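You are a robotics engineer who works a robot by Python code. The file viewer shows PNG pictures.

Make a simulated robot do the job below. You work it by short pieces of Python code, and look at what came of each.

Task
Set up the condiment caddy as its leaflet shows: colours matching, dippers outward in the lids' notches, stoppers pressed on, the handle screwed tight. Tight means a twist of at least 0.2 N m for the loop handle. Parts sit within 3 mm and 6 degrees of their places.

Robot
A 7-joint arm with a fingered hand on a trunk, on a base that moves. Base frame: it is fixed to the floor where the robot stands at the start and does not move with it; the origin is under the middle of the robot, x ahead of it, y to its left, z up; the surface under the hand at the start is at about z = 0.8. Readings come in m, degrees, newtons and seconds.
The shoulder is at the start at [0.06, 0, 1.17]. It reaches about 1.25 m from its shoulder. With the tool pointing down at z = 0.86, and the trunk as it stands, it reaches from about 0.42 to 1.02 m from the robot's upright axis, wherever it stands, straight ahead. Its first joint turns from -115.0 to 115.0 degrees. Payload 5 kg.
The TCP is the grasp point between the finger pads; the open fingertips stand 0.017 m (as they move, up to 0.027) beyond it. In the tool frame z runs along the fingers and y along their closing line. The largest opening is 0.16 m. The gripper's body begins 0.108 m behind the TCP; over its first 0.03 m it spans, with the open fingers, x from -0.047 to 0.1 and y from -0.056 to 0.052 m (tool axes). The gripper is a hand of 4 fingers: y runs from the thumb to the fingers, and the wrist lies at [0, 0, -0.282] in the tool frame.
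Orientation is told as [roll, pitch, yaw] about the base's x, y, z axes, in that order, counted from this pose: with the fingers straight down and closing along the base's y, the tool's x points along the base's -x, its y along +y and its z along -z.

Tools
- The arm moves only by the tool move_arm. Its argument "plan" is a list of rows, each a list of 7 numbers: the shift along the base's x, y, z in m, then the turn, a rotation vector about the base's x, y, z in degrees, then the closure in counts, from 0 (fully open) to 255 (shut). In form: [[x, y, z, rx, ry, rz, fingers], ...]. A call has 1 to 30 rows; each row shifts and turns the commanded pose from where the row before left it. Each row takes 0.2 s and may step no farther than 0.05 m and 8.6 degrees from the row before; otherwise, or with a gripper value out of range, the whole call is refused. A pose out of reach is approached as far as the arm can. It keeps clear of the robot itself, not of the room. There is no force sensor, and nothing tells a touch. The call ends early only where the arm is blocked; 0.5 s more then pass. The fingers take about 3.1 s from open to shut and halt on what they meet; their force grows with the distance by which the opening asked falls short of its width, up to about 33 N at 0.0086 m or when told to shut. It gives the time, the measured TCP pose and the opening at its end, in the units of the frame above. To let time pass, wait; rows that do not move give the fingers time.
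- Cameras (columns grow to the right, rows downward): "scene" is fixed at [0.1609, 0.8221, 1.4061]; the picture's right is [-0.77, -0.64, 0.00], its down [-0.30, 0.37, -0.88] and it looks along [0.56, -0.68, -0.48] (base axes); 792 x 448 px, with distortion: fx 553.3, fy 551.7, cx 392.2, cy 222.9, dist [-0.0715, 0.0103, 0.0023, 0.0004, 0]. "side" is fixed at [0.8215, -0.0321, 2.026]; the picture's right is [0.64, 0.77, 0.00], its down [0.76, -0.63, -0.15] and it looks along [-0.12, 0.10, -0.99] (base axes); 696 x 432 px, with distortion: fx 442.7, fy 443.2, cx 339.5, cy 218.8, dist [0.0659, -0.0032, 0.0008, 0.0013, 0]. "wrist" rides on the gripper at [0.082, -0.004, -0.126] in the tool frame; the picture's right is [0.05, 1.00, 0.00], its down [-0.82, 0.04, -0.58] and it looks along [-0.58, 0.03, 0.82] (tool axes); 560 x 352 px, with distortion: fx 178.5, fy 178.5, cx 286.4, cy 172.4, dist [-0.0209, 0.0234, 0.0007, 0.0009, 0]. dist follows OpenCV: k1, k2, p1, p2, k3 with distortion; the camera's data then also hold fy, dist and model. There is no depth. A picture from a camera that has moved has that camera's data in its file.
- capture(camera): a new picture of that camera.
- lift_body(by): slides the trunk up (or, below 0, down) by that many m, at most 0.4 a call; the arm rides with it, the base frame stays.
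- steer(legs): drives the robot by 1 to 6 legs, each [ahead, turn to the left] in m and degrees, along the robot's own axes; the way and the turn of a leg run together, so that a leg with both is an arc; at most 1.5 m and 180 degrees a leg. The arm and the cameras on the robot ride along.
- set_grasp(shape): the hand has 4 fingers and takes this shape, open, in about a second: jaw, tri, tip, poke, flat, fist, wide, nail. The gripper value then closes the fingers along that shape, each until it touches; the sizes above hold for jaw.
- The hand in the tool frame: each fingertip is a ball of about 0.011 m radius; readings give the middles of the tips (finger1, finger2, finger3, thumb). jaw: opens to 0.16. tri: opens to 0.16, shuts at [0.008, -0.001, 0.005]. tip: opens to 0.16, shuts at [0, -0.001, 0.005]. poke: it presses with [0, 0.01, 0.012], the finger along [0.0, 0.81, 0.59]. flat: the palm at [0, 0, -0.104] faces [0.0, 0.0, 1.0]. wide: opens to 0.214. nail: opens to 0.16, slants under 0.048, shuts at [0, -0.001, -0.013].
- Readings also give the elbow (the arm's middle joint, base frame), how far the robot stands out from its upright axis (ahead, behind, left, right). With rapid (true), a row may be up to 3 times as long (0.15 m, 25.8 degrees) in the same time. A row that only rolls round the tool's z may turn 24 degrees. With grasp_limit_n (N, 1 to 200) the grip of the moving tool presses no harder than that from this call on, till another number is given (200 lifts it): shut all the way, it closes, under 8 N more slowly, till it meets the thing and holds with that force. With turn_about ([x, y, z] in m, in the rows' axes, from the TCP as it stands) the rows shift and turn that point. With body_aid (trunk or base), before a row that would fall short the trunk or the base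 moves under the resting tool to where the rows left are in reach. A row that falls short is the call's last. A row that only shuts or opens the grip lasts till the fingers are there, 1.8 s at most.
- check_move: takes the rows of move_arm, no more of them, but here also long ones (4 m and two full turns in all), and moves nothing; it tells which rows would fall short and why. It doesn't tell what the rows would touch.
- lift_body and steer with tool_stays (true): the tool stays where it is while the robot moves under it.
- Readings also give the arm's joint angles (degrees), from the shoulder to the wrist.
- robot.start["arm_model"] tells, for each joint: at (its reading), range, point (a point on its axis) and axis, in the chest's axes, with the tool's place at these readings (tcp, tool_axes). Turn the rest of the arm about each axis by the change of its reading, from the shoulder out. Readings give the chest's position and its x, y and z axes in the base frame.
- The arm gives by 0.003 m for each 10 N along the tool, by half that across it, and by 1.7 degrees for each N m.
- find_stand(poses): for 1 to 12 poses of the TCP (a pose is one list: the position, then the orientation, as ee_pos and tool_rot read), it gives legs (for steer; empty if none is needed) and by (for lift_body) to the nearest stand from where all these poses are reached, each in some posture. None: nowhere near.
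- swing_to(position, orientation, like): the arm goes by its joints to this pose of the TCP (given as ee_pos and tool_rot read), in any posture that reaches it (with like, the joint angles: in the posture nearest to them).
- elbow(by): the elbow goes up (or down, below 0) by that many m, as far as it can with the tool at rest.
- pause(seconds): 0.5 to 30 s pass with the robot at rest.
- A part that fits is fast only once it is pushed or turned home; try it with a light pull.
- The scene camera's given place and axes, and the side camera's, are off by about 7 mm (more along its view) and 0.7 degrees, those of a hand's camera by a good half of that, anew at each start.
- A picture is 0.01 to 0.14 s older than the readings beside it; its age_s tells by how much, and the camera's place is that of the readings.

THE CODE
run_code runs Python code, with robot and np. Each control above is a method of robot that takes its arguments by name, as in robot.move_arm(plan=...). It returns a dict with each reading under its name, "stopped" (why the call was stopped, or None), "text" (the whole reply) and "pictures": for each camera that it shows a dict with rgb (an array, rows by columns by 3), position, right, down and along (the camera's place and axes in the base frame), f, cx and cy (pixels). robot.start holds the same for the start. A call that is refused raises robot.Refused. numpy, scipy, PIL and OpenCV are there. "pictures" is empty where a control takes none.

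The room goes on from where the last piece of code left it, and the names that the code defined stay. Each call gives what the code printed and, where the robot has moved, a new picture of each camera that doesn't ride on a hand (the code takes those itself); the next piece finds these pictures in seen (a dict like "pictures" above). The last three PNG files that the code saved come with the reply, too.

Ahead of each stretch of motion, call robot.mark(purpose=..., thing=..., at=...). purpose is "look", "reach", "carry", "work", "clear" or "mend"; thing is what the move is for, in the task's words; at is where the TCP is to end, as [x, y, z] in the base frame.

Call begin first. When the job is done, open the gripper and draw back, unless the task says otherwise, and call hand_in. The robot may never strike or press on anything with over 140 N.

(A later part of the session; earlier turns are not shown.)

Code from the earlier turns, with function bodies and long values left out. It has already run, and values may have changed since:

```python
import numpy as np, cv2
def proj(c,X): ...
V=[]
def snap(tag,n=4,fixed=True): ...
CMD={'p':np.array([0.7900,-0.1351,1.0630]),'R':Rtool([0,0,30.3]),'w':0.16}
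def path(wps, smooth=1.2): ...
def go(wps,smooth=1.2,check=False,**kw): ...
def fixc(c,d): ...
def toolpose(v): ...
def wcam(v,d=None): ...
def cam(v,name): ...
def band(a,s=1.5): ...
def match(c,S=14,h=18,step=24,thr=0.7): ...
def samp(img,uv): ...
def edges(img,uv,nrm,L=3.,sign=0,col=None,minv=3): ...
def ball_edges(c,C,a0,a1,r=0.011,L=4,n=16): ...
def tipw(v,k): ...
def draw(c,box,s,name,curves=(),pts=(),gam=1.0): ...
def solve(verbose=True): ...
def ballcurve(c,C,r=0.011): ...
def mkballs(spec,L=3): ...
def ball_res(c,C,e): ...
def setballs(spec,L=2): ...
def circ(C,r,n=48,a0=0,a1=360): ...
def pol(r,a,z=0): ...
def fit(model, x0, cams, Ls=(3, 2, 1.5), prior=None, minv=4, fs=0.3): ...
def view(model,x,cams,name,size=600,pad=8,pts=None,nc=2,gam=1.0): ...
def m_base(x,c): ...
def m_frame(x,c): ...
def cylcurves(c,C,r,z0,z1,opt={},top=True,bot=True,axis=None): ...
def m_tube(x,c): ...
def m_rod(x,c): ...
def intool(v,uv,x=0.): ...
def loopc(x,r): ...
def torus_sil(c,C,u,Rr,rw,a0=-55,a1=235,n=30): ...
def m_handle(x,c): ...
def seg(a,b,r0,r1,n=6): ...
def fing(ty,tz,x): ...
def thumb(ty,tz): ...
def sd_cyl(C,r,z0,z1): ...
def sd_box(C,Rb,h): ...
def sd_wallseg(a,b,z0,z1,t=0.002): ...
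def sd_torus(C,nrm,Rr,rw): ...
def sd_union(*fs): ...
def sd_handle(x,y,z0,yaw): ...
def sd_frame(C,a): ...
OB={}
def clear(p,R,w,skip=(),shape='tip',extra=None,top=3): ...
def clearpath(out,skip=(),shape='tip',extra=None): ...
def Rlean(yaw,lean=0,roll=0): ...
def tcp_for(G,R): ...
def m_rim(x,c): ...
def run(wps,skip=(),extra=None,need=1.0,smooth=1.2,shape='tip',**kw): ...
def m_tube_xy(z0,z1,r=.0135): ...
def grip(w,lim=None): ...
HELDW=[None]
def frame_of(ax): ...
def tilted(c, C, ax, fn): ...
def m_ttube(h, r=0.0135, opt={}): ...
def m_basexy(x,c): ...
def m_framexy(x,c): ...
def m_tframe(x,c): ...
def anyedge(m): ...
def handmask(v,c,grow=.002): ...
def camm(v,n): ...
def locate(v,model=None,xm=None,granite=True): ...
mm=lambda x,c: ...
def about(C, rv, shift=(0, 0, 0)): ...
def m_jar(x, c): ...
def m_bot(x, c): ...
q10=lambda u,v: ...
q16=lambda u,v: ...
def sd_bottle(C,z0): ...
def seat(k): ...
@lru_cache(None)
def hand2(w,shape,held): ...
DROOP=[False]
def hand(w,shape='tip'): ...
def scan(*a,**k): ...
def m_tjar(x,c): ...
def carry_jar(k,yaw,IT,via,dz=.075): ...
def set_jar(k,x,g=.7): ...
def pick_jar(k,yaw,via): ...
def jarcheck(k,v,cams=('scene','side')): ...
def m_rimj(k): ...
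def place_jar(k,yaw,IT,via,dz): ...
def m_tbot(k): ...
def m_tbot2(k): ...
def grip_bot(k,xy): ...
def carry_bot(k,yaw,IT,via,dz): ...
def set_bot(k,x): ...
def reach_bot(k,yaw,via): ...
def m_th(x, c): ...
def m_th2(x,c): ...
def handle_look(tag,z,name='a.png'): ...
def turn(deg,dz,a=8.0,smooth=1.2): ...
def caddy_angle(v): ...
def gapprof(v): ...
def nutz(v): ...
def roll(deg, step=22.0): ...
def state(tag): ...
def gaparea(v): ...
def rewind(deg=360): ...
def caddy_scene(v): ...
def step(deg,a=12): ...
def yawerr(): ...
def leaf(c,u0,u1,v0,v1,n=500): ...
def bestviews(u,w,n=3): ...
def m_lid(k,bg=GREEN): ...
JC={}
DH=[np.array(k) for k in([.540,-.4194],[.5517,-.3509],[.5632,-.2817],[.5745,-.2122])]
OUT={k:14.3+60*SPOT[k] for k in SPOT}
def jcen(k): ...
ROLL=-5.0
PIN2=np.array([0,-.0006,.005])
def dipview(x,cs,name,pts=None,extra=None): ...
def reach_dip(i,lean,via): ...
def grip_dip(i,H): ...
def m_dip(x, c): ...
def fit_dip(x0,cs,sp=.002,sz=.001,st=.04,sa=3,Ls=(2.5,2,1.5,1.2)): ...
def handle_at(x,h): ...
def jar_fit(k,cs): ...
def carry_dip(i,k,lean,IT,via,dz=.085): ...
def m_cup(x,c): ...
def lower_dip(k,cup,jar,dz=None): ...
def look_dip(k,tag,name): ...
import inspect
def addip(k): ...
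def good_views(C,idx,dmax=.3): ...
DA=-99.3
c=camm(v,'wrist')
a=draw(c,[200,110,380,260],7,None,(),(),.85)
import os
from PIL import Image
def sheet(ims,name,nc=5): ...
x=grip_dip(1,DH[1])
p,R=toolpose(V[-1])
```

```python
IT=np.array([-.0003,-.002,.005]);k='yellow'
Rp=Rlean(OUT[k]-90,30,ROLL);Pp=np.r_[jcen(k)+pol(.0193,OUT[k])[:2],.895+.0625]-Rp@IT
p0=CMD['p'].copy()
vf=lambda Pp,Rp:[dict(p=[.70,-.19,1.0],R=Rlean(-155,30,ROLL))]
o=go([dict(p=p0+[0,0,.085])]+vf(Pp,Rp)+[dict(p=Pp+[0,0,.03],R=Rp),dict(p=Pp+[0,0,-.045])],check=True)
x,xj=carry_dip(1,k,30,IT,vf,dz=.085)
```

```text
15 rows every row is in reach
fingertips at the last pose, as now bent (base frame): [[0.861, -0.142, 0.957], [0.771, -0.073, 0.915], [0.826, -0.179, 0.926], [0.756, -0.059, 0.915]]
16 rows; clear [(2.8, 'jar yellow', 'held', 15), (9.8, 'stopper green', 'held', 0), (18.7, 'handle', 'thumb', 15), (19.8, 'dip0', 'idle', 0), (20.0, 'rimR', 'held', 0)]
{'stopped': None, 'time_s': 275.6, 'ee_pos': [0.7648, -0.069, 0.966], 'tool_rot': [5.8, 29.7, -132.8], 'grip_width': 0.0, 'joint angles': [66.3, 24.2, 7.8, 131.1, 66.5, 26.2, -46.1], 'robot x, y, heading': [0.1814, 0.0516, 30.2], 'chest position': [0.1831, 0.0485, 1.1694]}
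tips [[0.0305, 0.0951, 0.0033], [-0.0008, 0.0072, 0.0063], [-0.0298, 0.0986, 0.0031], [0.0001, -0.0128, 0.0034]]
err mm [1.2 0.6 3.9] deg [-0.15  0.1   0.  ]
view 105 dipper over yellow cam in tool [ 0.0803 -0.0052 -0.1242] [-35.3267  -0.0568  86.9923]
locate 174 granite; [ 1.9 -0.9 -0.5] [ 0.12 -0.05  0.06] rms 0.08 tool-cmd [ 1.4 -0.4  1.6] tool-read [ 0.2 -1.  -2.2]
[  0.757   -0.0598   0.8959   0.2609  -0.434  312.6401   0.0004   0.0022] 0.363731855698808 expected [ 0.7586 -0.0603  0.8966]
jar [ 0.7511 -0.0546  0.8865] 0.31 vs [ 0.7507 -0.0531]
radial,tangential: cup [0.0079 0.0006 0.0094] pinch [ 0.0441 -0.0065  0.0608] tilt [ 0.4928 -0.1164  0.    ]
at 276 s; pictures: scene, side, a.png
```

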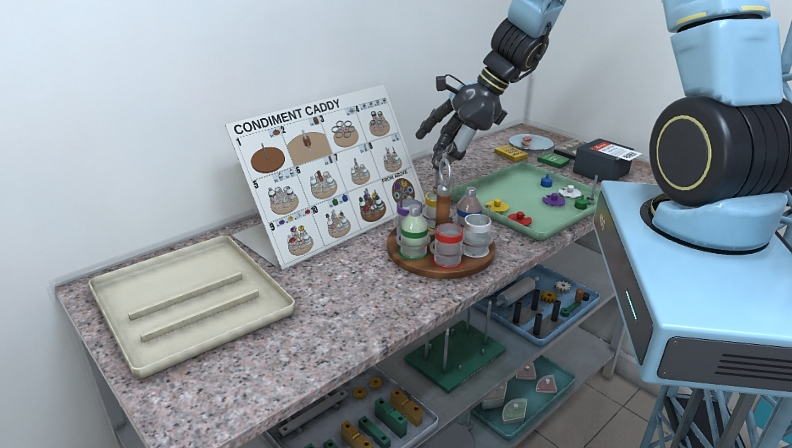

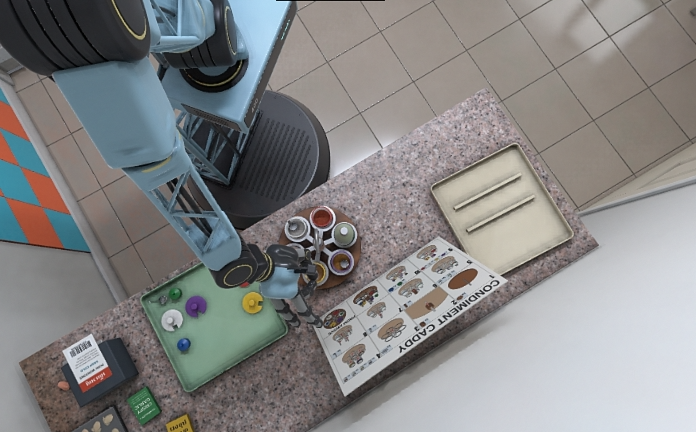

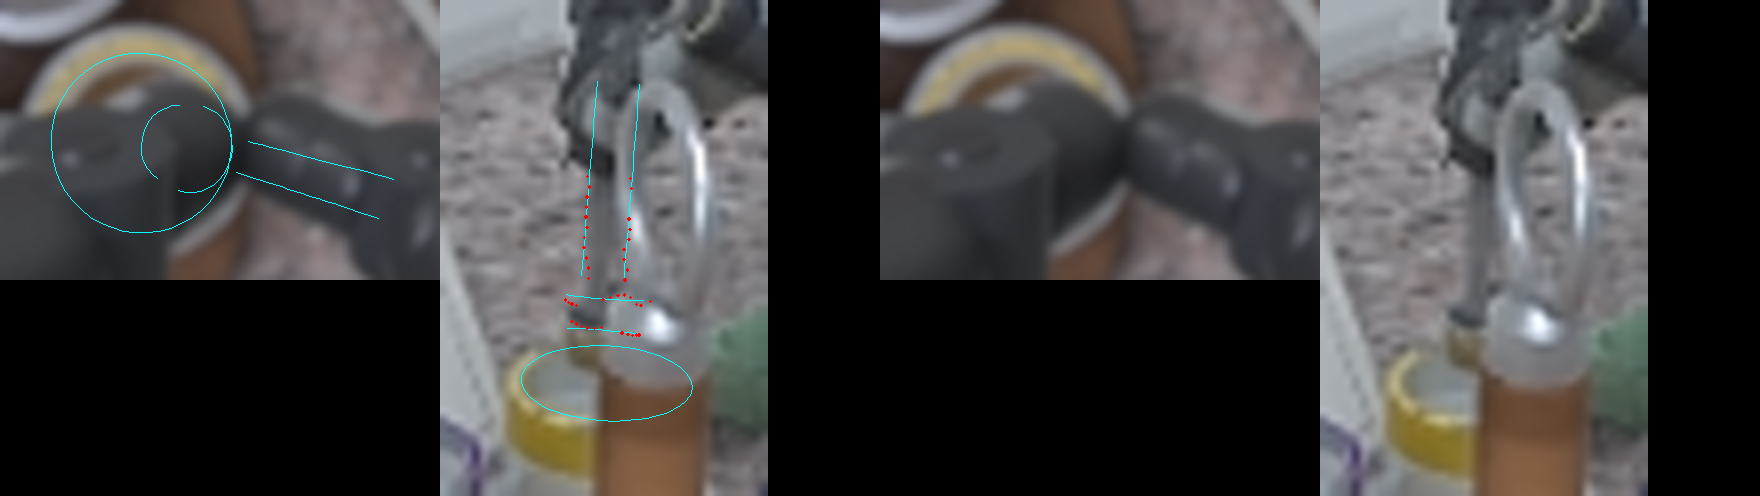

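```python
v=V[-1];cs=[camm(v,'wrist'),camm(v,'scene'),camm(v,'side')];p,R=toolpose(v);k='yellow'
G=p+R@IT;x0=np.array([*(G-pol(.0098,OUT[k],.0625)),0,0,OUT[k]]);print(x0,jcen(k),seat(k),JC[k])
dipview(x0,cs,'a.png',None,[(circ([*jcen(k),.887],.0229),{}),(circ([*jcen(k),.887],.0268),{})])
```

```text
[  0.7586  -0.0603   0.8966   0.       0.     314.3   ] [ 0.7507 -0.0531] [ 0.7507 -0.0525  0.8487] [ 0.7506 -0.0536  0.8873]
at 276 s; pictures: a.png
```

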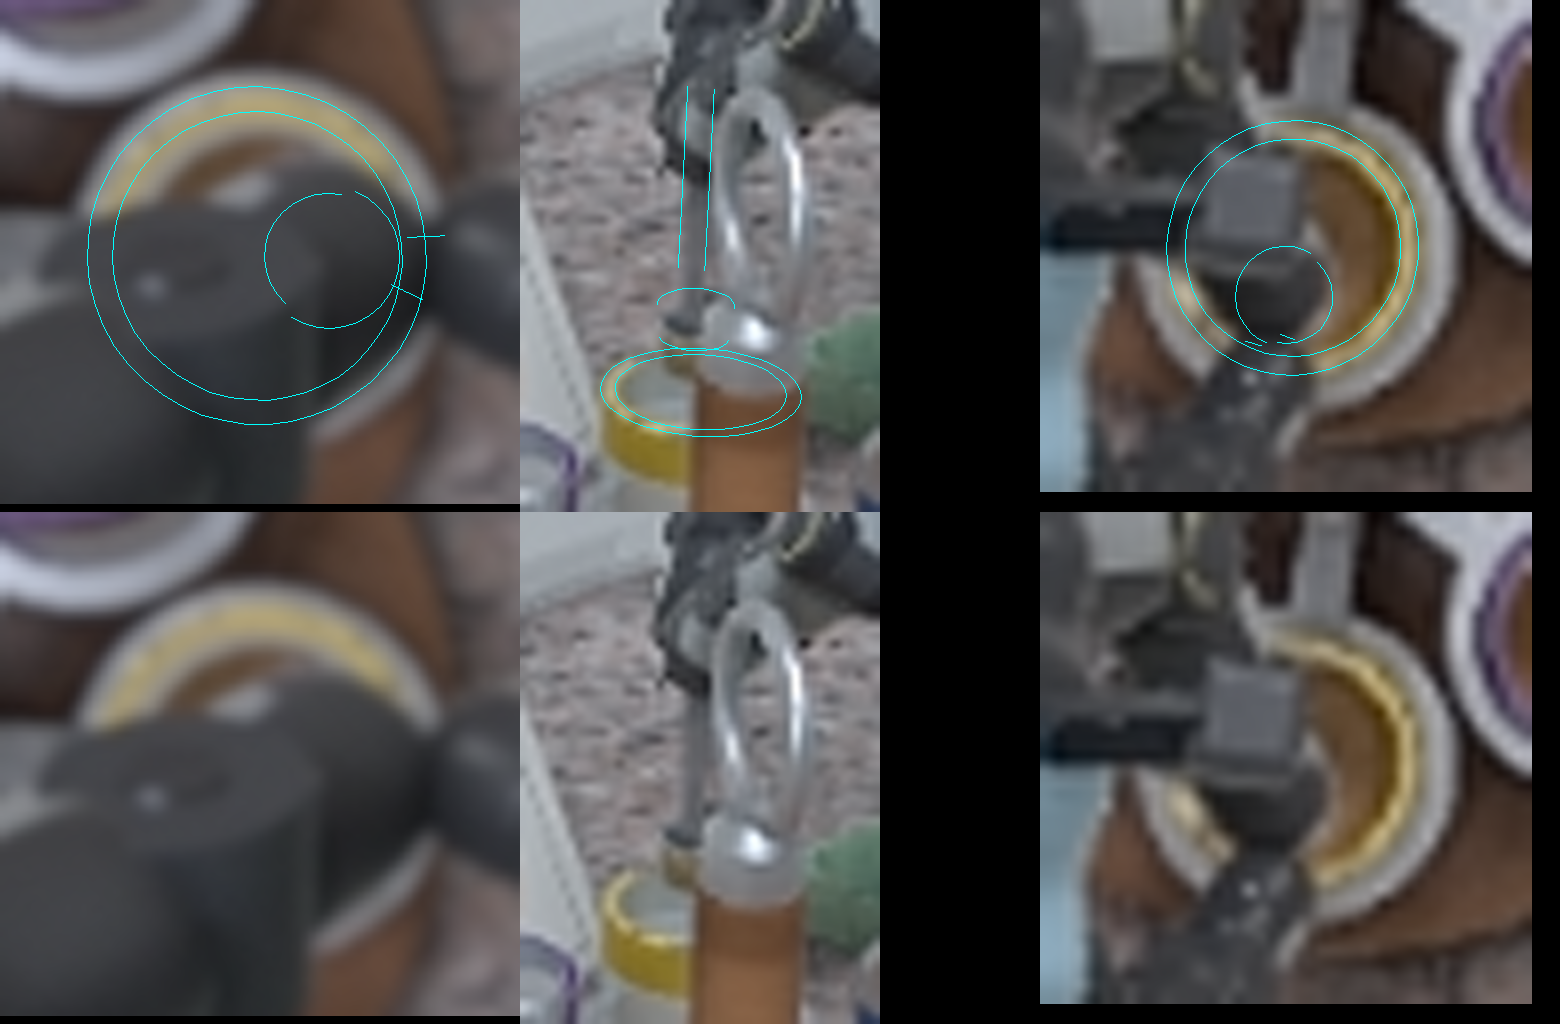

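```python
cw,cs_,cd=cs
uv=proj(cs_,np.array([x0[:3]]))[0];print(uv)
ims=[draw(cs_,[uv[0]-22,uv[1]-48,uv[0]+22,uv[1]+16],12,None,(),(),.7)]
uv=proj(cw,np.array([G]))[0];print(uv)
ims.append(draw(cw,[uv[0]-25,uv[1]-25,uv[0]+25,uv[1]+25],12,None,(),(),.6))
ims.append(draw(camm(V[-2],'wrist'),[uv[0]-25,uv[1]-25,uv[0]+25,uv[1]+25],12,None,(),(),.6))
sheet(ims,'a.png',3)
for i in (94,95,96,99,100,101,104,105): print(i,np.round(V[i]['tips'],4).tolist()[1::2],V[i]['w'])
```

```text
[436.3073 189.2941]
[283.0028 157.872 ]
94 [[0.0004, 0.0073, 0.0055], [-0.0001, -0.0119, 0.004]] 0.0
95 [[0.0004, 0.0073, 0.0055], [0.0004, -0.0119, 0.0029]] 0.0
96 [[0.0004, 0.0073, 0.0055], [0.0004, -0.0119, 0.0029]] 0.0
99 [[0.0001, 0.008, 0.0059], [-0.0001, -0.013, 0.0042]] 0.0002
100 [[0.0, 0.0069, 0.0054], [0.0003, -0.0128, 0.0027]] 0.0002
101 [[0.0, 0.0069, 0.0054], [0.0003, -0.0128, 0.0027]] 0.0002
104 [[-0.0008, 0.0072, 0.0063], [0.0006, -0.0138, 0.0039]] 0.0
105 [[-0.0008, 0.0072, 0.0063], [0.0001, -0.0128, 0.0034]] 0.0
at 276 s; pictures: a.png
```

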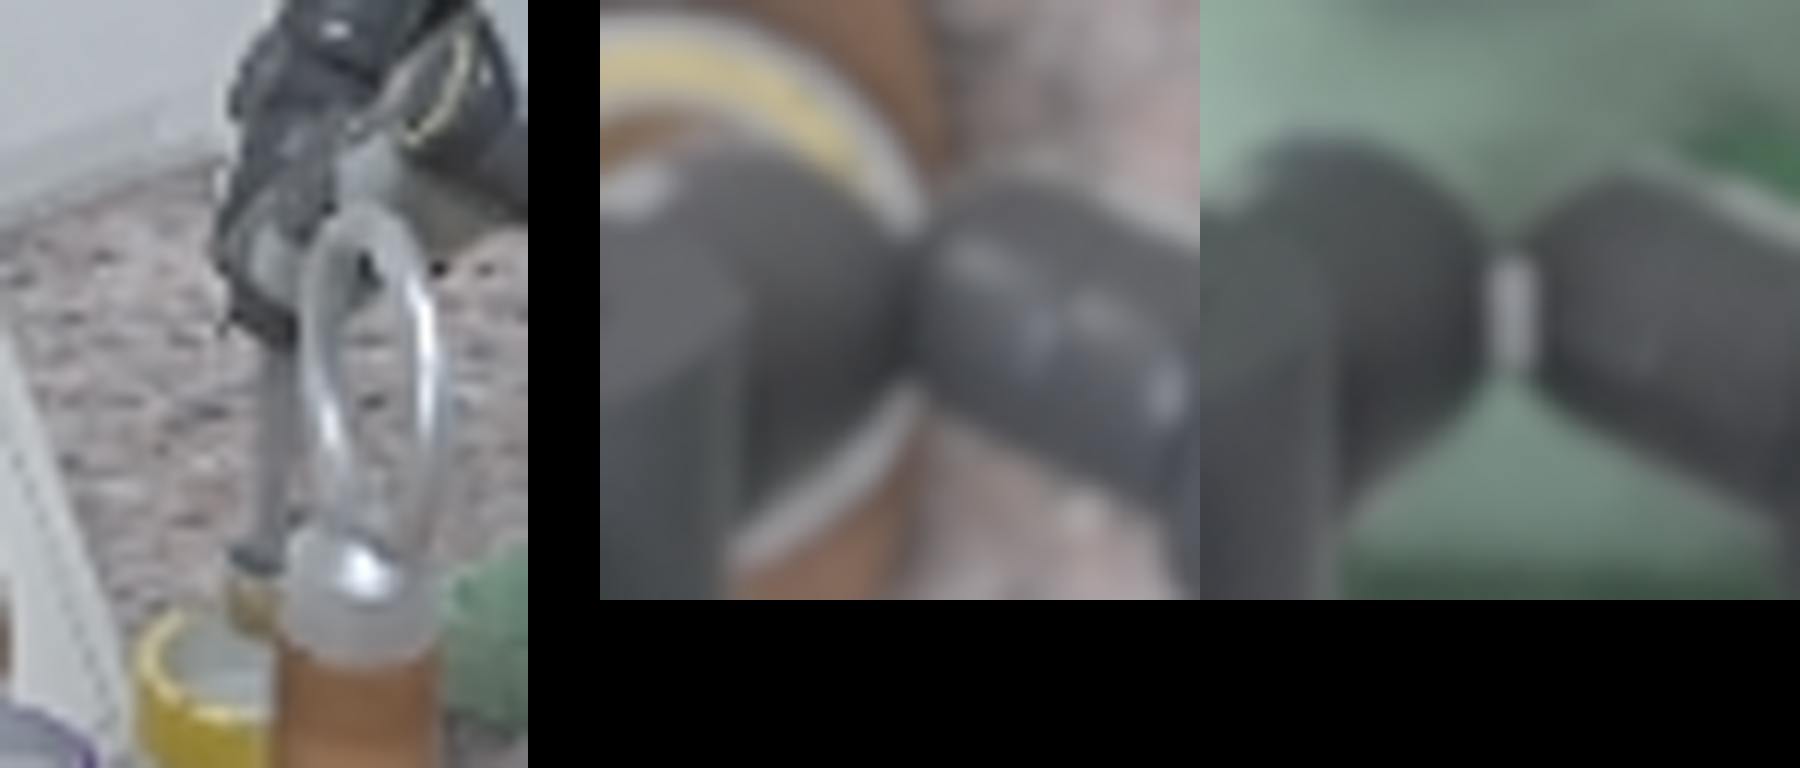

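```python
IT=IT+R.T@np.array([0,0,-.0064]);print(IT)
d=-pol(.0012,OUT[k]);p1=CMD['p']+d;dz=-.0382
go([dict(p=p1+[0,0,-.005],v=.006),dict(p=p1+[0,0,dz+.007],v=.011),dict(p=p1+[0,0,dz],v=.005)])
v=look_dip('yellow','dipper yellow down','a.png')
```

```text
[-0.0035 -0.0026  0.0105]
{'stopped': None, 'time_s': 277.1, 'ee_pos': [0.763, -0.0677, 0.9271], 'tool_rot': [5.8, 29.9, -132.8], 'grip_width': 0.0, 'joint angles': [68.8, 28.8, 10.8, 131.6, 74.3, 23.0, -55.7], 'robot x, y, heading': [0.1814, 0.0516, 30.2], 'chest position': [0.1827, 0.0486, 1.1695]}
tips [[0.0305, 0.0951, 0.0033], [-0.0008, 0.0072, 0.0063], [-0.0298, 0.0986, 0.0031], [0.0001, -0.0128, 0.0034]]
err mm [0.2 1.  3.2] deg [ 0.   -0.04  0.  ]
view 106 dipper yellow down cam in tool [ 0.0808 -0.0036 -0.1256] [-35.4037   0.1249  87.1381]
locate 115 granite; [ 1.4  0.5 -0.6] [0.12 0.01 0.17] rms 0.1 tool-cmd [ 0.8 -0.   2.4] tool-read [ 0.6 -1.1 -0.7]
pinch [ 0.7641 -0.066   0.9153] nominal [ 0.7641 -0.0669  0.9152]
at 277 s; pictures: scene, side, a.png
```

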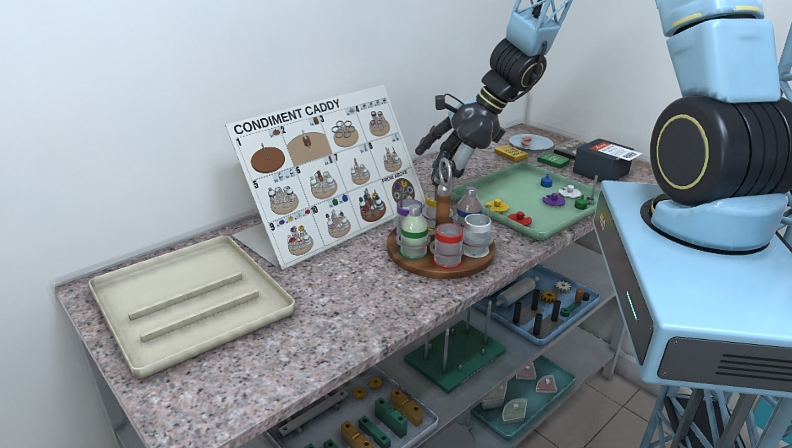

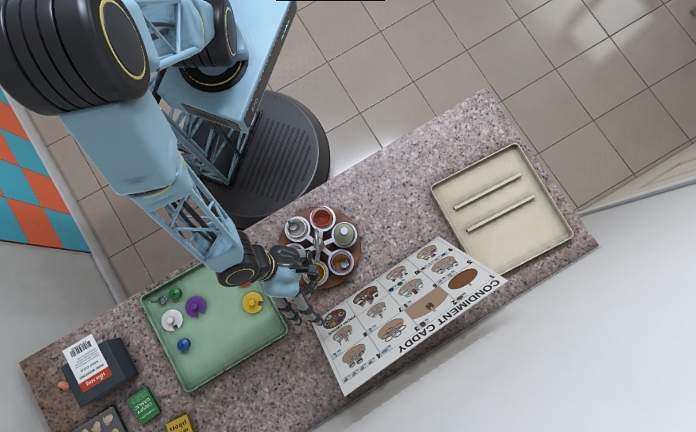

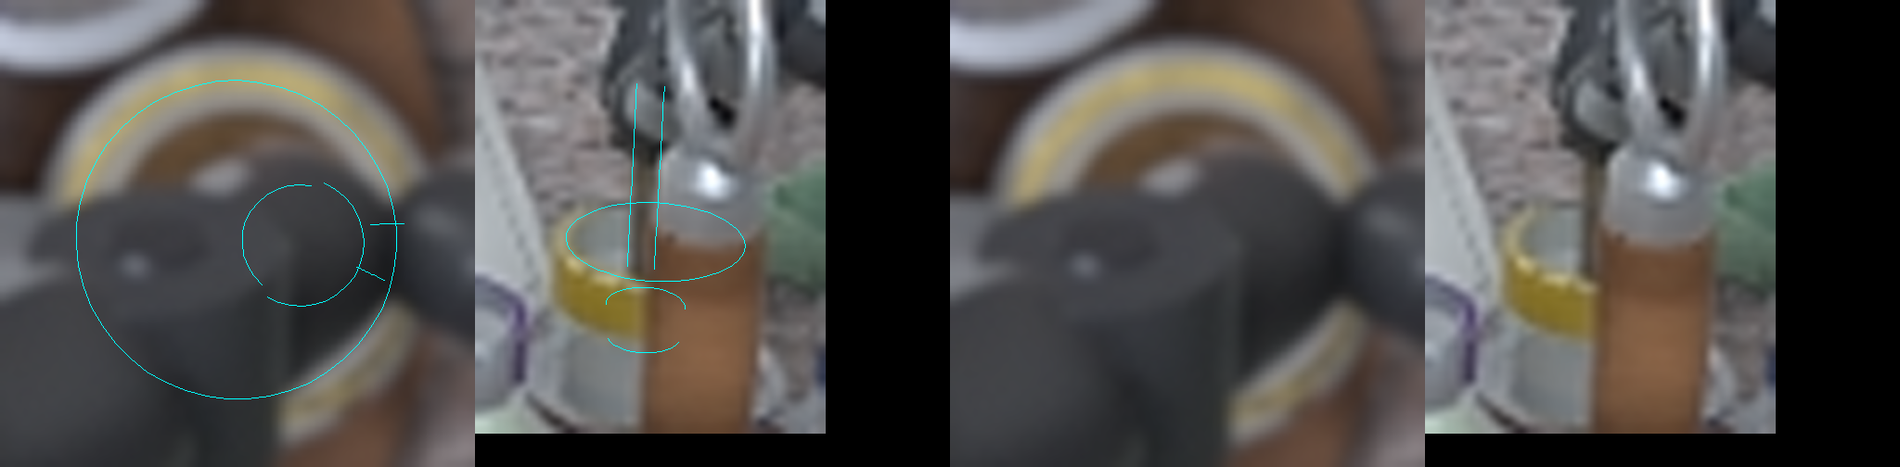

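```python
go([dict(p=CMD['p']+[0,-.0005,-.0012],v=.005)])
robot.mark(purpose='clear',thing='dipper',at=(CMD['p']+[0,0,.06]).tolist())
grip(.016);HELDW[0]=None
v=look_dip('yellow','dipper yellow released','a.png');addip('yellow')
p0=CMD['p'].copy()
```

```text
{'stopped': None, 'time_s': 277.6, 'ee_pos': [0.7642, -0.0695, 0.9265], 'tool_rot': [5.8, 29.9, -132.8], 'grip_width': 0.0, 'joint angles': [68.8, 28.9, 10.7, 131.4, 74.2, 23.0, -55.6], 'robot x, y, heading': [0.1814, 0.0516, 30.2], 'chest position': [0.1828, 0.0484, 1.1694]}
tips [[0.0305, 0.0951, 0.0033], [-0.0008, 0.0072, 0.0063], [-0.0298, 0.0986, 0.0031], [0.0001, -0.0128, 0.0034]]
err mm [ 1.4 -0.3  3.8] deg [ 0.   -0.04  0.  ]
{'stopped': None, 'time_s': 279.3, 'ee_pos': [0.7638, -0.0705, 0.9247], 'tool_rot': [5.9, 29.8, -132.8], 'grip_width': 0.0166, 'joint angles': [68.9, 29.1, 10.8, 131.5, 74.4, 22.9, -55.9], 'robot x, y, heading': [0.1814, 0.0516, 30.2], 'chest position': [0.183, 0.0484, 1.1694]}
tips [[0.0289, 0.124, -0.0146], [0.0003, 0.0179, 0.0061], [-0.0297, 0.1202, -0.0114], [-0.0009, -0.0213, 0.004]]
view 107 dipper yellow released cam in tool [ 0.0818 -0.0042 -0.1259] [-35.3085  -0.1439  86.9812]
locate 128 granite; [ 1.6  0.8 -0.8] [ 0.06 -0.01 -0.04] rms 0.1 tool-cmd [ 1.7 -0.6  1.6] tool-read [ 0.7  0.6 -0.3]
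pinch [ 0.765  -0.0672  0.9133] nominal [ 0.7641 -0.0669  0.9152]
at 279 s; pictures: scene, side, a.png
```

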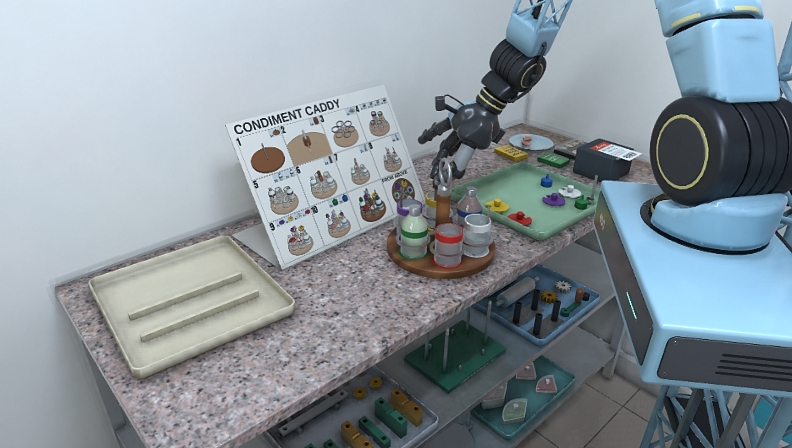

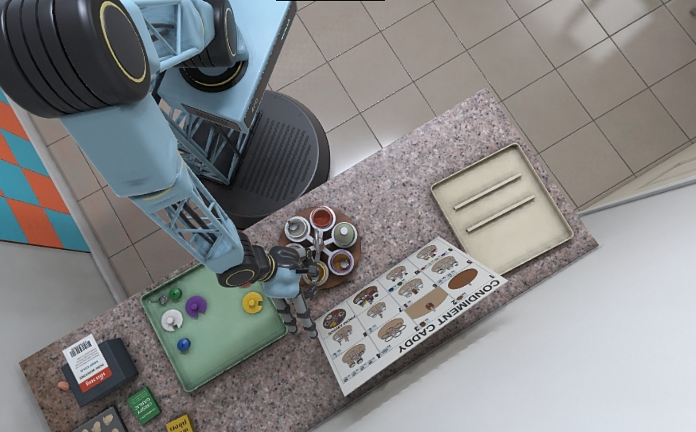

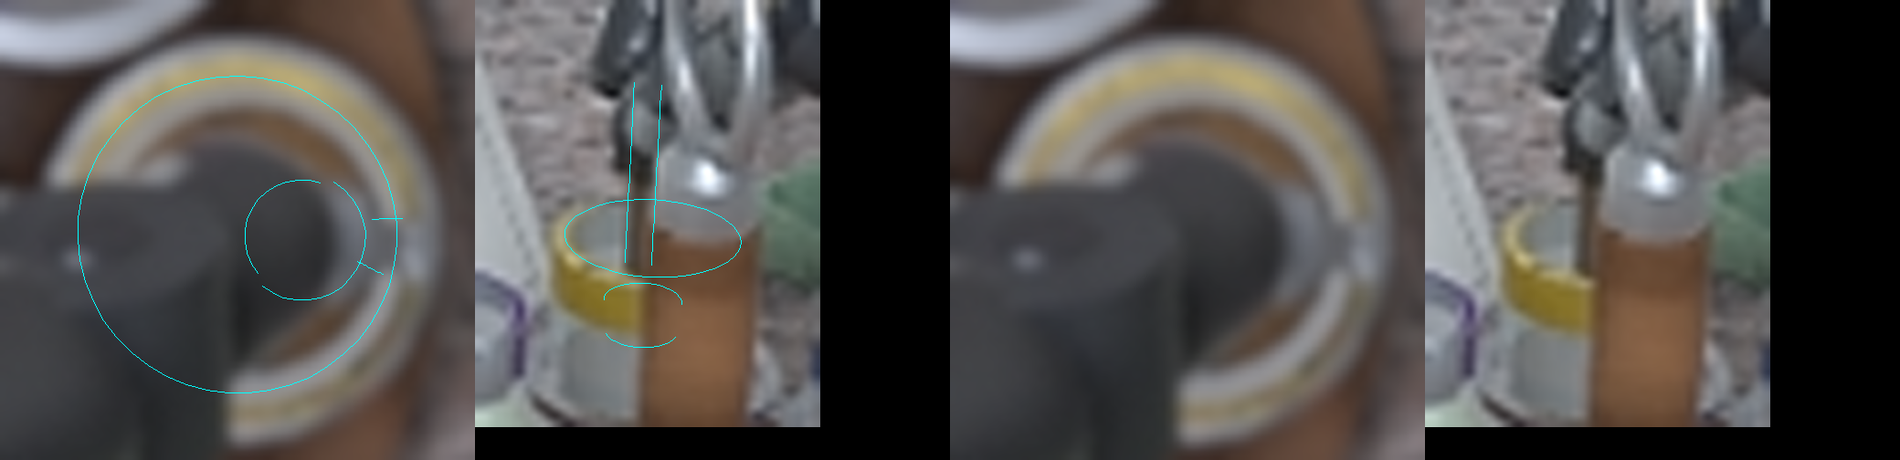

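```python
DH[0]=np.array([.5399,-.4196]);ZP=.861
Rg=Rlean(DA-90,30,ROLL);Pg=np.r_[DH[0],ZP]-Rg@PIN2
DROOP[0]=True;print(clear(Pg,Rg,.018,['dip0']));DROOP[0]=False
via=[dict(p=p0+[0,0,.02],v=.015),dict(p=p0+[.004,-.015,.05],v=.035),dict(p=[.66,-.25,.99],R=Rlean(-162,30,ROLL),w=.018)]
wps=via+[dict(p=Pg+[0,0,.06],R=Rg,w=.018),dict(p=Pg+[0,0,.02],v=.02),dict(p=Pg)]
out=path(wps);print(len(out),clearpath(out,(),'tip',None))
k='red';IT0=np.array([-.0003,-.002,.005]);Rp=Rlean(OUT[k]-90,30,ROLL);Pp=np.r_[jcen(k)+pol(.0193,OUT[k])[:2],.8527+ZP-.802]-Rp@IT0
DROOP[0]=True;print(clear(Pp,Rp,.016));DROOP[0]=False
A=[dict(p=Pg+[0,0,.09]),dict(p=[.56,-.25,1.03],R=Rlean(-120,30,ROLL)),dict(p=[.56,-.08,1.05],R=Rlean(-45,30,ROLL)),dict(p=[.59,.06,1.03],R=Rlean(20,30,ROLL)),dict(p=Pp+[0,0,.075],R=Rp),dict(p=Pp)]
B=[dict(p=Pg+[0,0,.09]),dict(p=[.56,-.25,1.03],R=Rlean(-230,30,ROLL)),dict(p=[.56,-.08,1.05],R=Rlean(-270,30,ROLL)),dict(p=[.59,.06,1.03],R=Rlean(-300,30,ROLL)),dict(p=Pp+[0,0,.075],R=Rp),dict(p=Pp)]
go(wps+A,check=True);go(wps+B,check=True);
print([(j['range']) for j in robot.start['arm_model']['joints']] if 'joints' in robot.start['arm_model'] else robot.start['arm_model'])
```

```text
[(15.9, 'stopper green', 'thumb'), (24.2, 'printer', 'idle'), (32.7, 'rimR', 'mid')]
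17 [(3.4, 'dip yellow', 'thumb', 1), (5.0, 'dip0', 'thumb', 15), (14.5, 'handle', 'thumb', 0), (15.9, 'stopper green', 'thumb', 16), (21.0, 'jar yellow', 'thumb', 0)]
[(12.7, 'jar red', 'thumb'), (14.0, 'handle', 'thumb'), (23.7, 'sleeve', 'thumb')]
50 rows every row is in reach
fingertips at the last pose, as now bent (base frame): [[0.537, 0.142, 0.957], [0.62, 0.08, 0.915], [0.574, 0.176, 0.924], [0.648, 0.052, 0.914]]
37 rows would fall short: row 12, 13, 14, 15, 16, 17, 18 (row 12: joint 4 at its end (1 is at the shoulder); short by 0.024 m and 5.0 degrees; another posture of the arm reaches the last pose; with body_aid the robot looks for a place from which the rows are in reach)
fingertips at the last pose, as now bent (base frame): [[0.537, 0.142, 0.957], [0.62, 0.079, 0.916], [0.574, 0.176, 0.924], [0.648, 0.052, 0.914]]
{'at': [71.6, 22.99, 24.73, 110.22, -12.45, 49.38, -130.46], 'range': [[-112.0, 112.0], [-18.0, 155.0], [-147.0, 147.0], [2.0, 147.0], [-164.0, 164.0], [-115.0, 115.0], [-172.0, 172.0]], 'point': [[0.06, 0.0001, -0.0999], [0.06, 0.0001, 0.0001], [0.0784, -0.0553, 0.138], [0.15, -0.2134, 0.4443], [0.25, -0.3109, 0.3804], [0.431, -0.4653, 0.1764], [0.431, -0.4653, 0.1064]], 'axis': [[0.0, -0.0001, -1.0], [0.9489, 0.3156, 0.0], [0.1232, -0.3704, 0.9206], [0.7403, 0.6521, 0.1633], [0.5775, -0.4927, -0.651], [0.6487, 0.761, -0.0004], [-0.0001, -0.0004, -1.0]], 'slides': [False, False, False, False, False, False, False], 'tcp': [0.431, -0.4654, -0.1053], 'tool_axes': [[-1.0, -0.0002, 0.0001], [-0.0002, 1.0, -0.0004], [-0.0001, -0.0004, -1.0]]}
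at 279 s; pictures: scene, side
```

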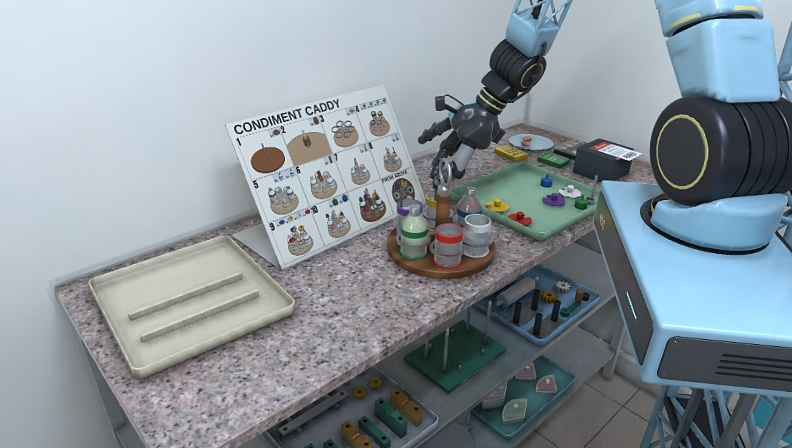

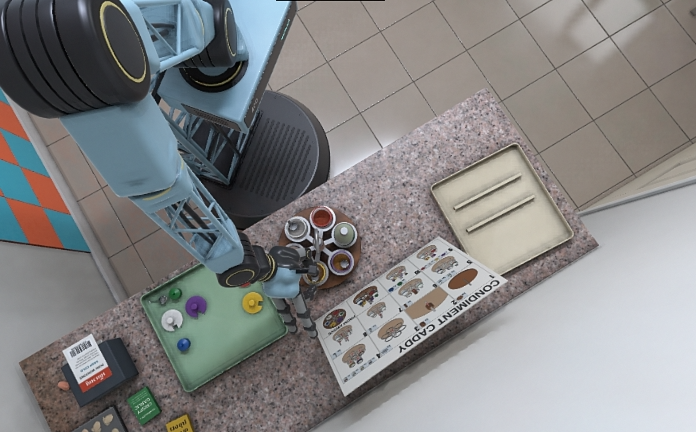

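```python
robot.mark(purpose='reach',thing='dipper',at=Pg.tolist())
r=run(via+[dict(p=Pg+[0,0,.06],R=Rg,w=.018),dict(p=Pg+[0,0,.022],v=.02)],need=2)
v=snap('over dipper 0');locate(v);cs=[camm(v,'wrist'),camm(v,'scene')]
x0=np.r_[DH[0]-pol(.0098,DA)[:2],.802,0,0,DA]
dipview(x0,cs,'a.png')
```

```text
16 rows; clear [(3.5, 'dip yellow', 'thumb', 1), (6.4, 'dip0', 'thumb', 15), (14.5, 'handle', 'thumb', 0), (21.1, 'jar yellow', 'thumb', 0), (27.7, 'sleeve', 'thumb', 0)]
{'stopped': None, 'time_s': 283.0, 'ee_pos': [0.5391, -0.4198, 0.8906], 'tool_rot': [5.6, 29.9, 173.4], 'grip_width': 0.0179, 'joint angles': [93.2, 33.9, -7.6, 129.8, 98.0, 27.6, -64.3], 'robot x, y, heading': [0.1814, 0.0516, 30.2], 'chest position': [0.183, 0.0486, 1.1693]}
tips [[0.0302, 0.1234, -0.0155], [-0.0003, 0.0186, 0.006], [-0.0301, 0.1226, -0.0116], [0.0005, -0.0221, 0.0041]]
err mm [ 1.7 -0.4  3.2] deg [ 0.14 -0.04 -0.1 ]
view 108 over dipper 0 cam in tool [ 0.0799 -0.0052 -0.1245] [-35.2253  -0.0549  87.1353]
Traceback (most recent call last):
  File "code113", line 3, in <module>
    v=snap('over dipper 0');locate(v);cs=[camm(v,'wrist'),camm(v,'scene')]
                            ~~~~~~^^^
  File "code31", line 17, in locate
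    c=camm(v,'wrist');m=match(c,S=5,thr=.8,h=12,step=14) if granite else np.zeros((0,9))
                        ~~~~~^^^^^^^^^^^^^^^^^^^^^^^^^^^
  File "code10", line 28, in match
    A=band(ortho(cs,z,*B));O=ortho(c,z,*B);Bm=band(O)
           ~~~~~^^^^^^^^^
  File "code8", line 4, in ortho
    xs=np.arange(x0,x1,res);ys=np.arange(y0,y1,res)
TypeError: unsupported operand type(s) for -: 'dict' and 'dict'
at 283 s; pictures: scene, side
```

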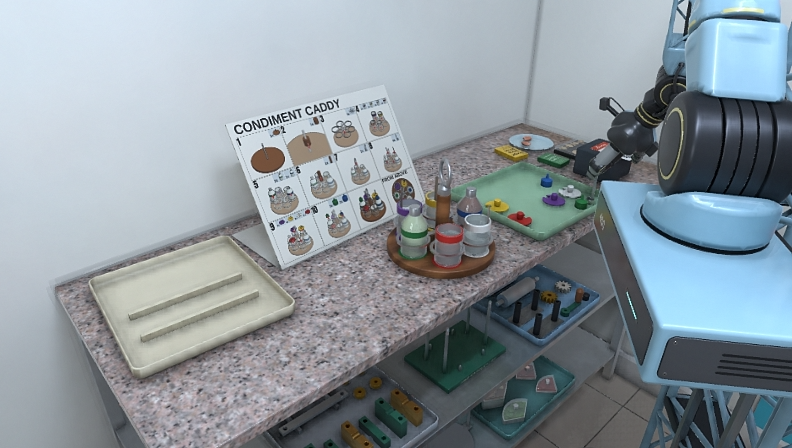

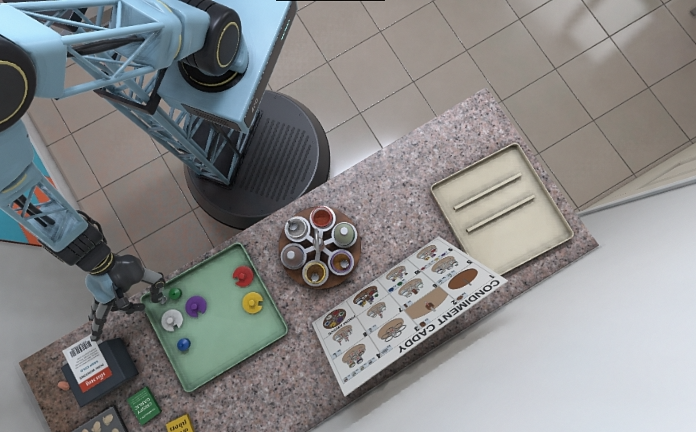

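```python
import linecache,re
B=(0.42,1.2,-0.8,0.68);WA=A
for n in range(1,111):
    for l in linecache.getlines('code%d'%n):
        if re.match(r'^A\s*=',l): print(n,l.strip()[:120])
v=V[-1];locate(v);cs=[camm(v,'wrist'),camm(v,'scene')]
x0=np.r_[DH[0]-pol(.0098,DA)[:2],.802,0,0,DA]
dipview(x0,cs,'a.png')
draw(cs[0],[120,20,480,300],4,None,(),(),.8).save('b.png')
```

```text
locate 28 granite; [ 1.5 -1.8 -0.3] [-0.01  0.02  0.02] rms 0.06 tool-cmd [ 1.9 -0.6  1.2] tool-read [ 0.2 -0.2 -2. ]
at 283 s; pictures: a.png, b.png
```

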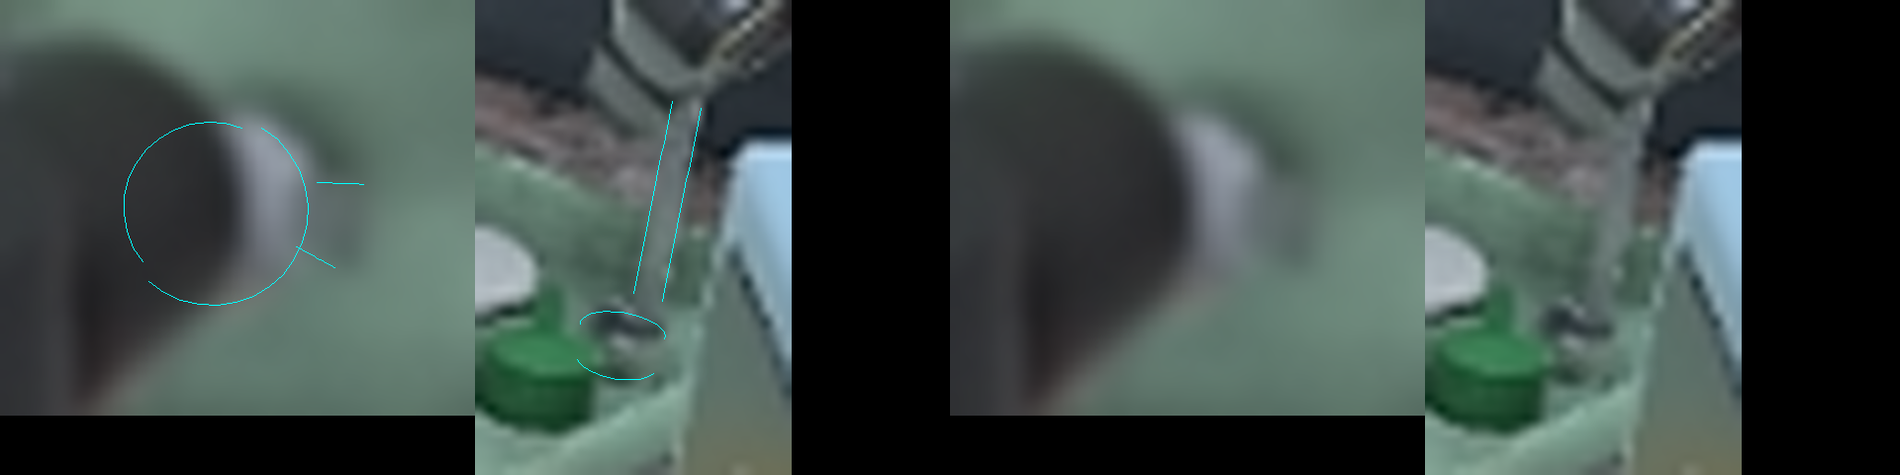

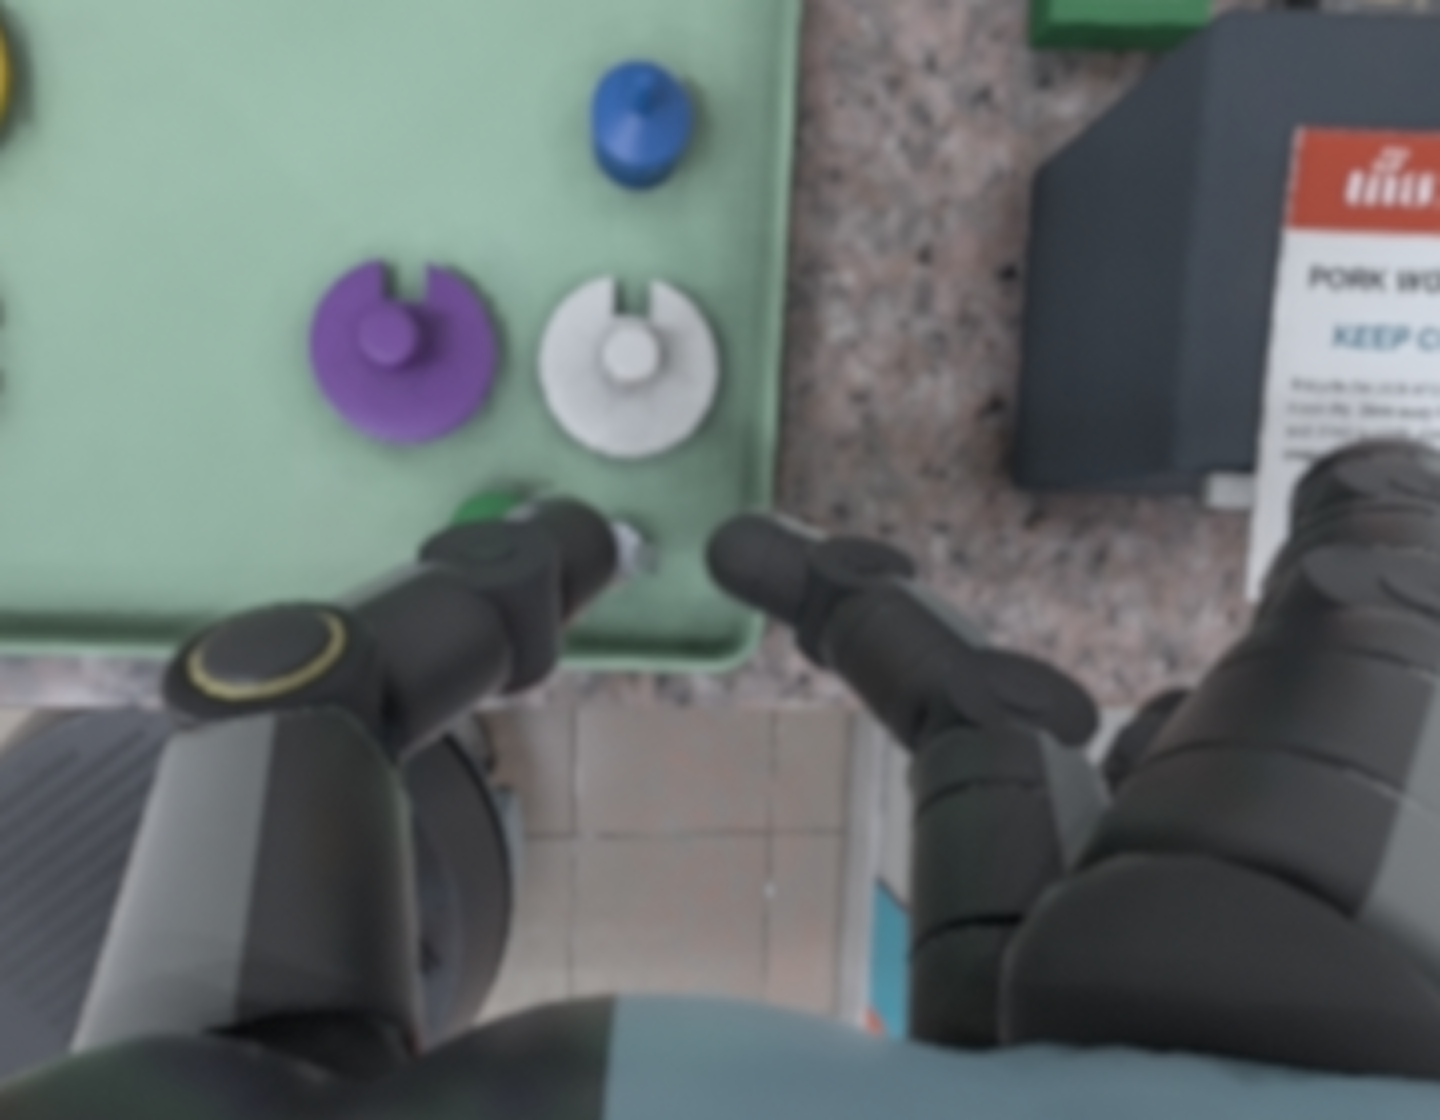

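```python
p,R=toolpose(V[-1]);d=np.r_[DH[0],ZP]-(p+R@np.array([0,-.0028,.005]));print('shift',d,PIN2)
go([dict(p=CMD['p']+d,v=.011)])
grip(0,10);HELDW[0]=.001
v=snap('dipper gripped');locate(v);cs=[camm(v,'wrist'),camm(v,'scene')];p,R=toolpose(v)
print('IT',R.T@(np.r_[DH[0],ZP]-p))
dipview(x0,cs,'a.png')
```

```text
shift [-0.0023 -0.0016 -0.023 ] [ 0.     -0.0006  0.005 ]
{'stopped': None, 'time_s': 284.3, 'ee_pos': [0.5363, -0.4205, 0.8676], 'tool_rot': [5.6, 29.9, 173.4], 'grip_width': 0.0179, 'joint angles': [93.1, 36.7, -8.1, 129.4, 102.4, 28.6, -69.2], 'robot x, y, heading': [0.1814, 0.0516, 30.2], 'chest position': [0.1829, 0.0484, 1.1693]}
tips [[0.0302, 0.1234, -0.0155], [-0.0003, 0.0186, 0.006], [-0.0301, 0.1226, -0.0116], [0.0005, -0.0221, 0.0041]]
err mm [1.2 0.5 3.3] deg [ 0.14 -0.04 -0.1 ]
{'stopped': None, 'time_s': 285.6, 'ee_pos': [0.5365, -0.4207, 0.8675], 'tool_rot': [5.6, 29.9, 173.4], 'grip_width': 0.0, 'joint angles': [93.1, 36.7, -8.1, 129.4, 102.4, 28.6, -69.2], 'robot x, y, heading': [0.1814, 0.0516, 30.2], 'chest position': [0.183, 0.0484, 1.1693]}
tips [[0.0304, 0.1202, -0.011], [-0.0008, 0.0086, 0.0065], [-0.0293, 0.1187, -0.011], [0.0001, -0.0124, 0.004]]
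view 109 dipper gripped cam in tool [ 0.0805 -0.0045 -0.1239] [-35.3735   0.0308  87.0206]
locate 32 granite; [ 1.4 -1.2  0.4] [-0.01 -0.03 -0.01] rms 0.08 tool-cmd [ 1.8 -0.4  1.6] tool-read [ 0.4 -0.7 -1.5]
IT [-0.     -0.0027  0.0054]
at 286 s; pictures: scene, side, a.png
```

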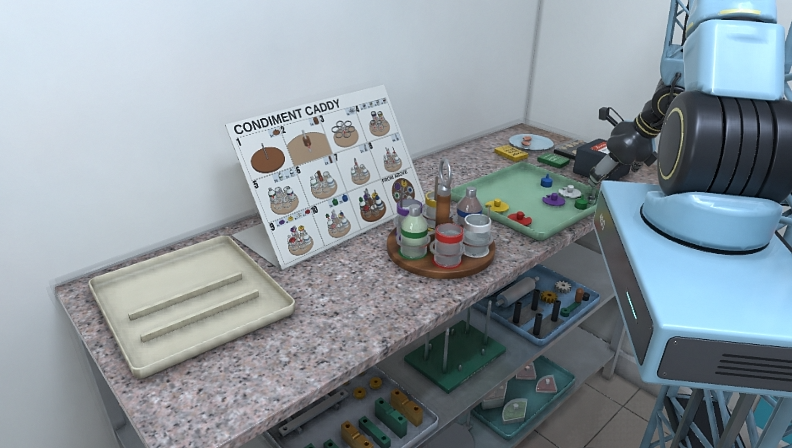

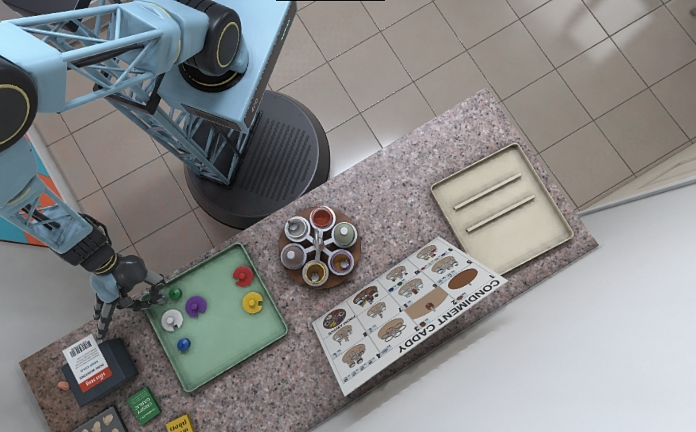

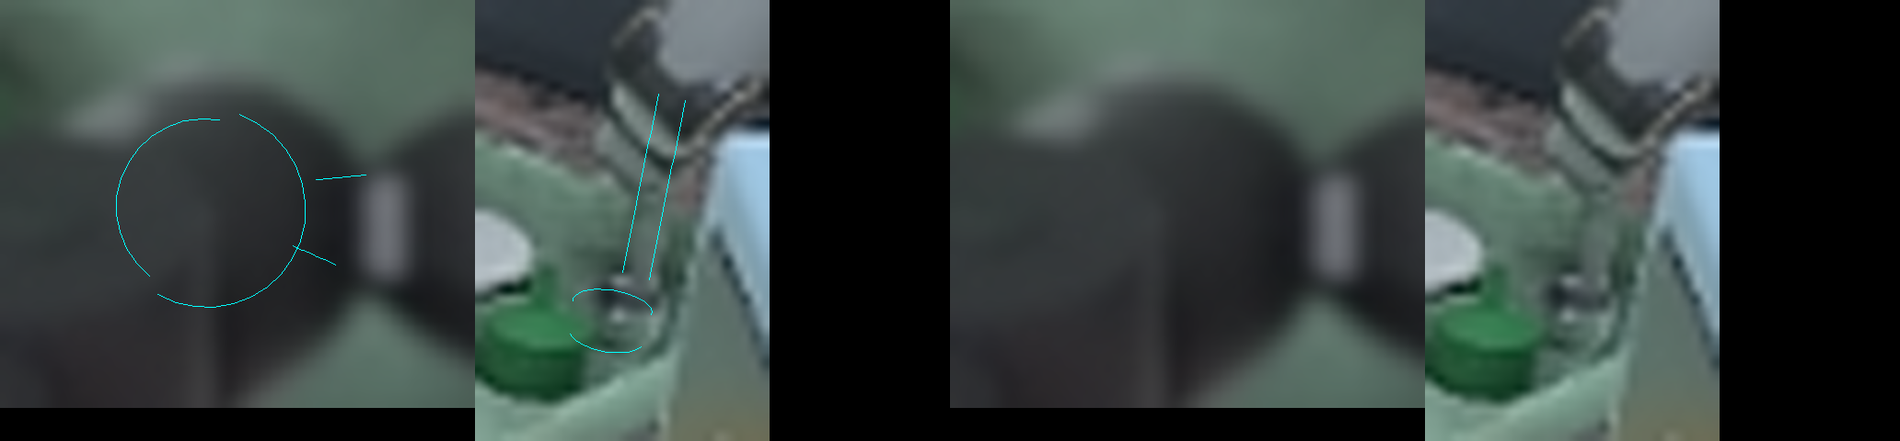

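```python
IT=np.array([0,-.002,.0054])+R.T@np.array([0,0,.0035]);k='red';print(IT)
ob=OB.pop('dip0');R_=CMD['R']
held=np.array([[*(IT+R_.T@(np.array([0,0,-.057])-pol(.0098,DA))),.0115]]+[[*(IT+R_.T@np.array([0,0,-z])),.004] for z in(.02,.035,.05)])
Rp=Rlean(OUT[k]-90,30,ROLL);Pp=np.r_[jcen(k)+pol(.0193,OUT[k])[:2],.900+.0625]-Rp@IT
p0=CMD['p'].copy()
wps=[dict(p=p0+[0,0,.02],v=.012),dict(p=p0+[0,0,.08],v=.035),dict(p=[.565,-.27,1.02],R=Rlean(-120,30,ROLL)),dict(p=[.57,-.1,1.04],R=Rlean(-45,30,ROLL)),dict(p=[.6,.045,1.03],R=Rlean(20,30,ROLL)),dict(p=Pp+[0,0,.03],R=Rp),dict(p=Pp,v=.018)]
go(wps,check=True)
out=path(wps);print(len(out),clearpath(out,['floor'],'tip',held))
```

```text
[ 0.0017 -0.0017  0.0024]
36 rows every row is in reach
fingertips at the last pose, as now bent (base frame): [[0.539, 0.138, 1.002], [0.627, 0.073, 0.962], [0.575, 0.175, 0.971], [0.643, 0.059, 0.962]]
36 [(7.8, 'jar red', 'held', 35), (9.4, 'stopper green', 'held', 0), (18.3, 'rimR', 'held', 0), (18.5, 'handle', 'thumb', 35), (22.8, 'lid white', 'held', 0)]
at 286 s; pictures: scene, side
```

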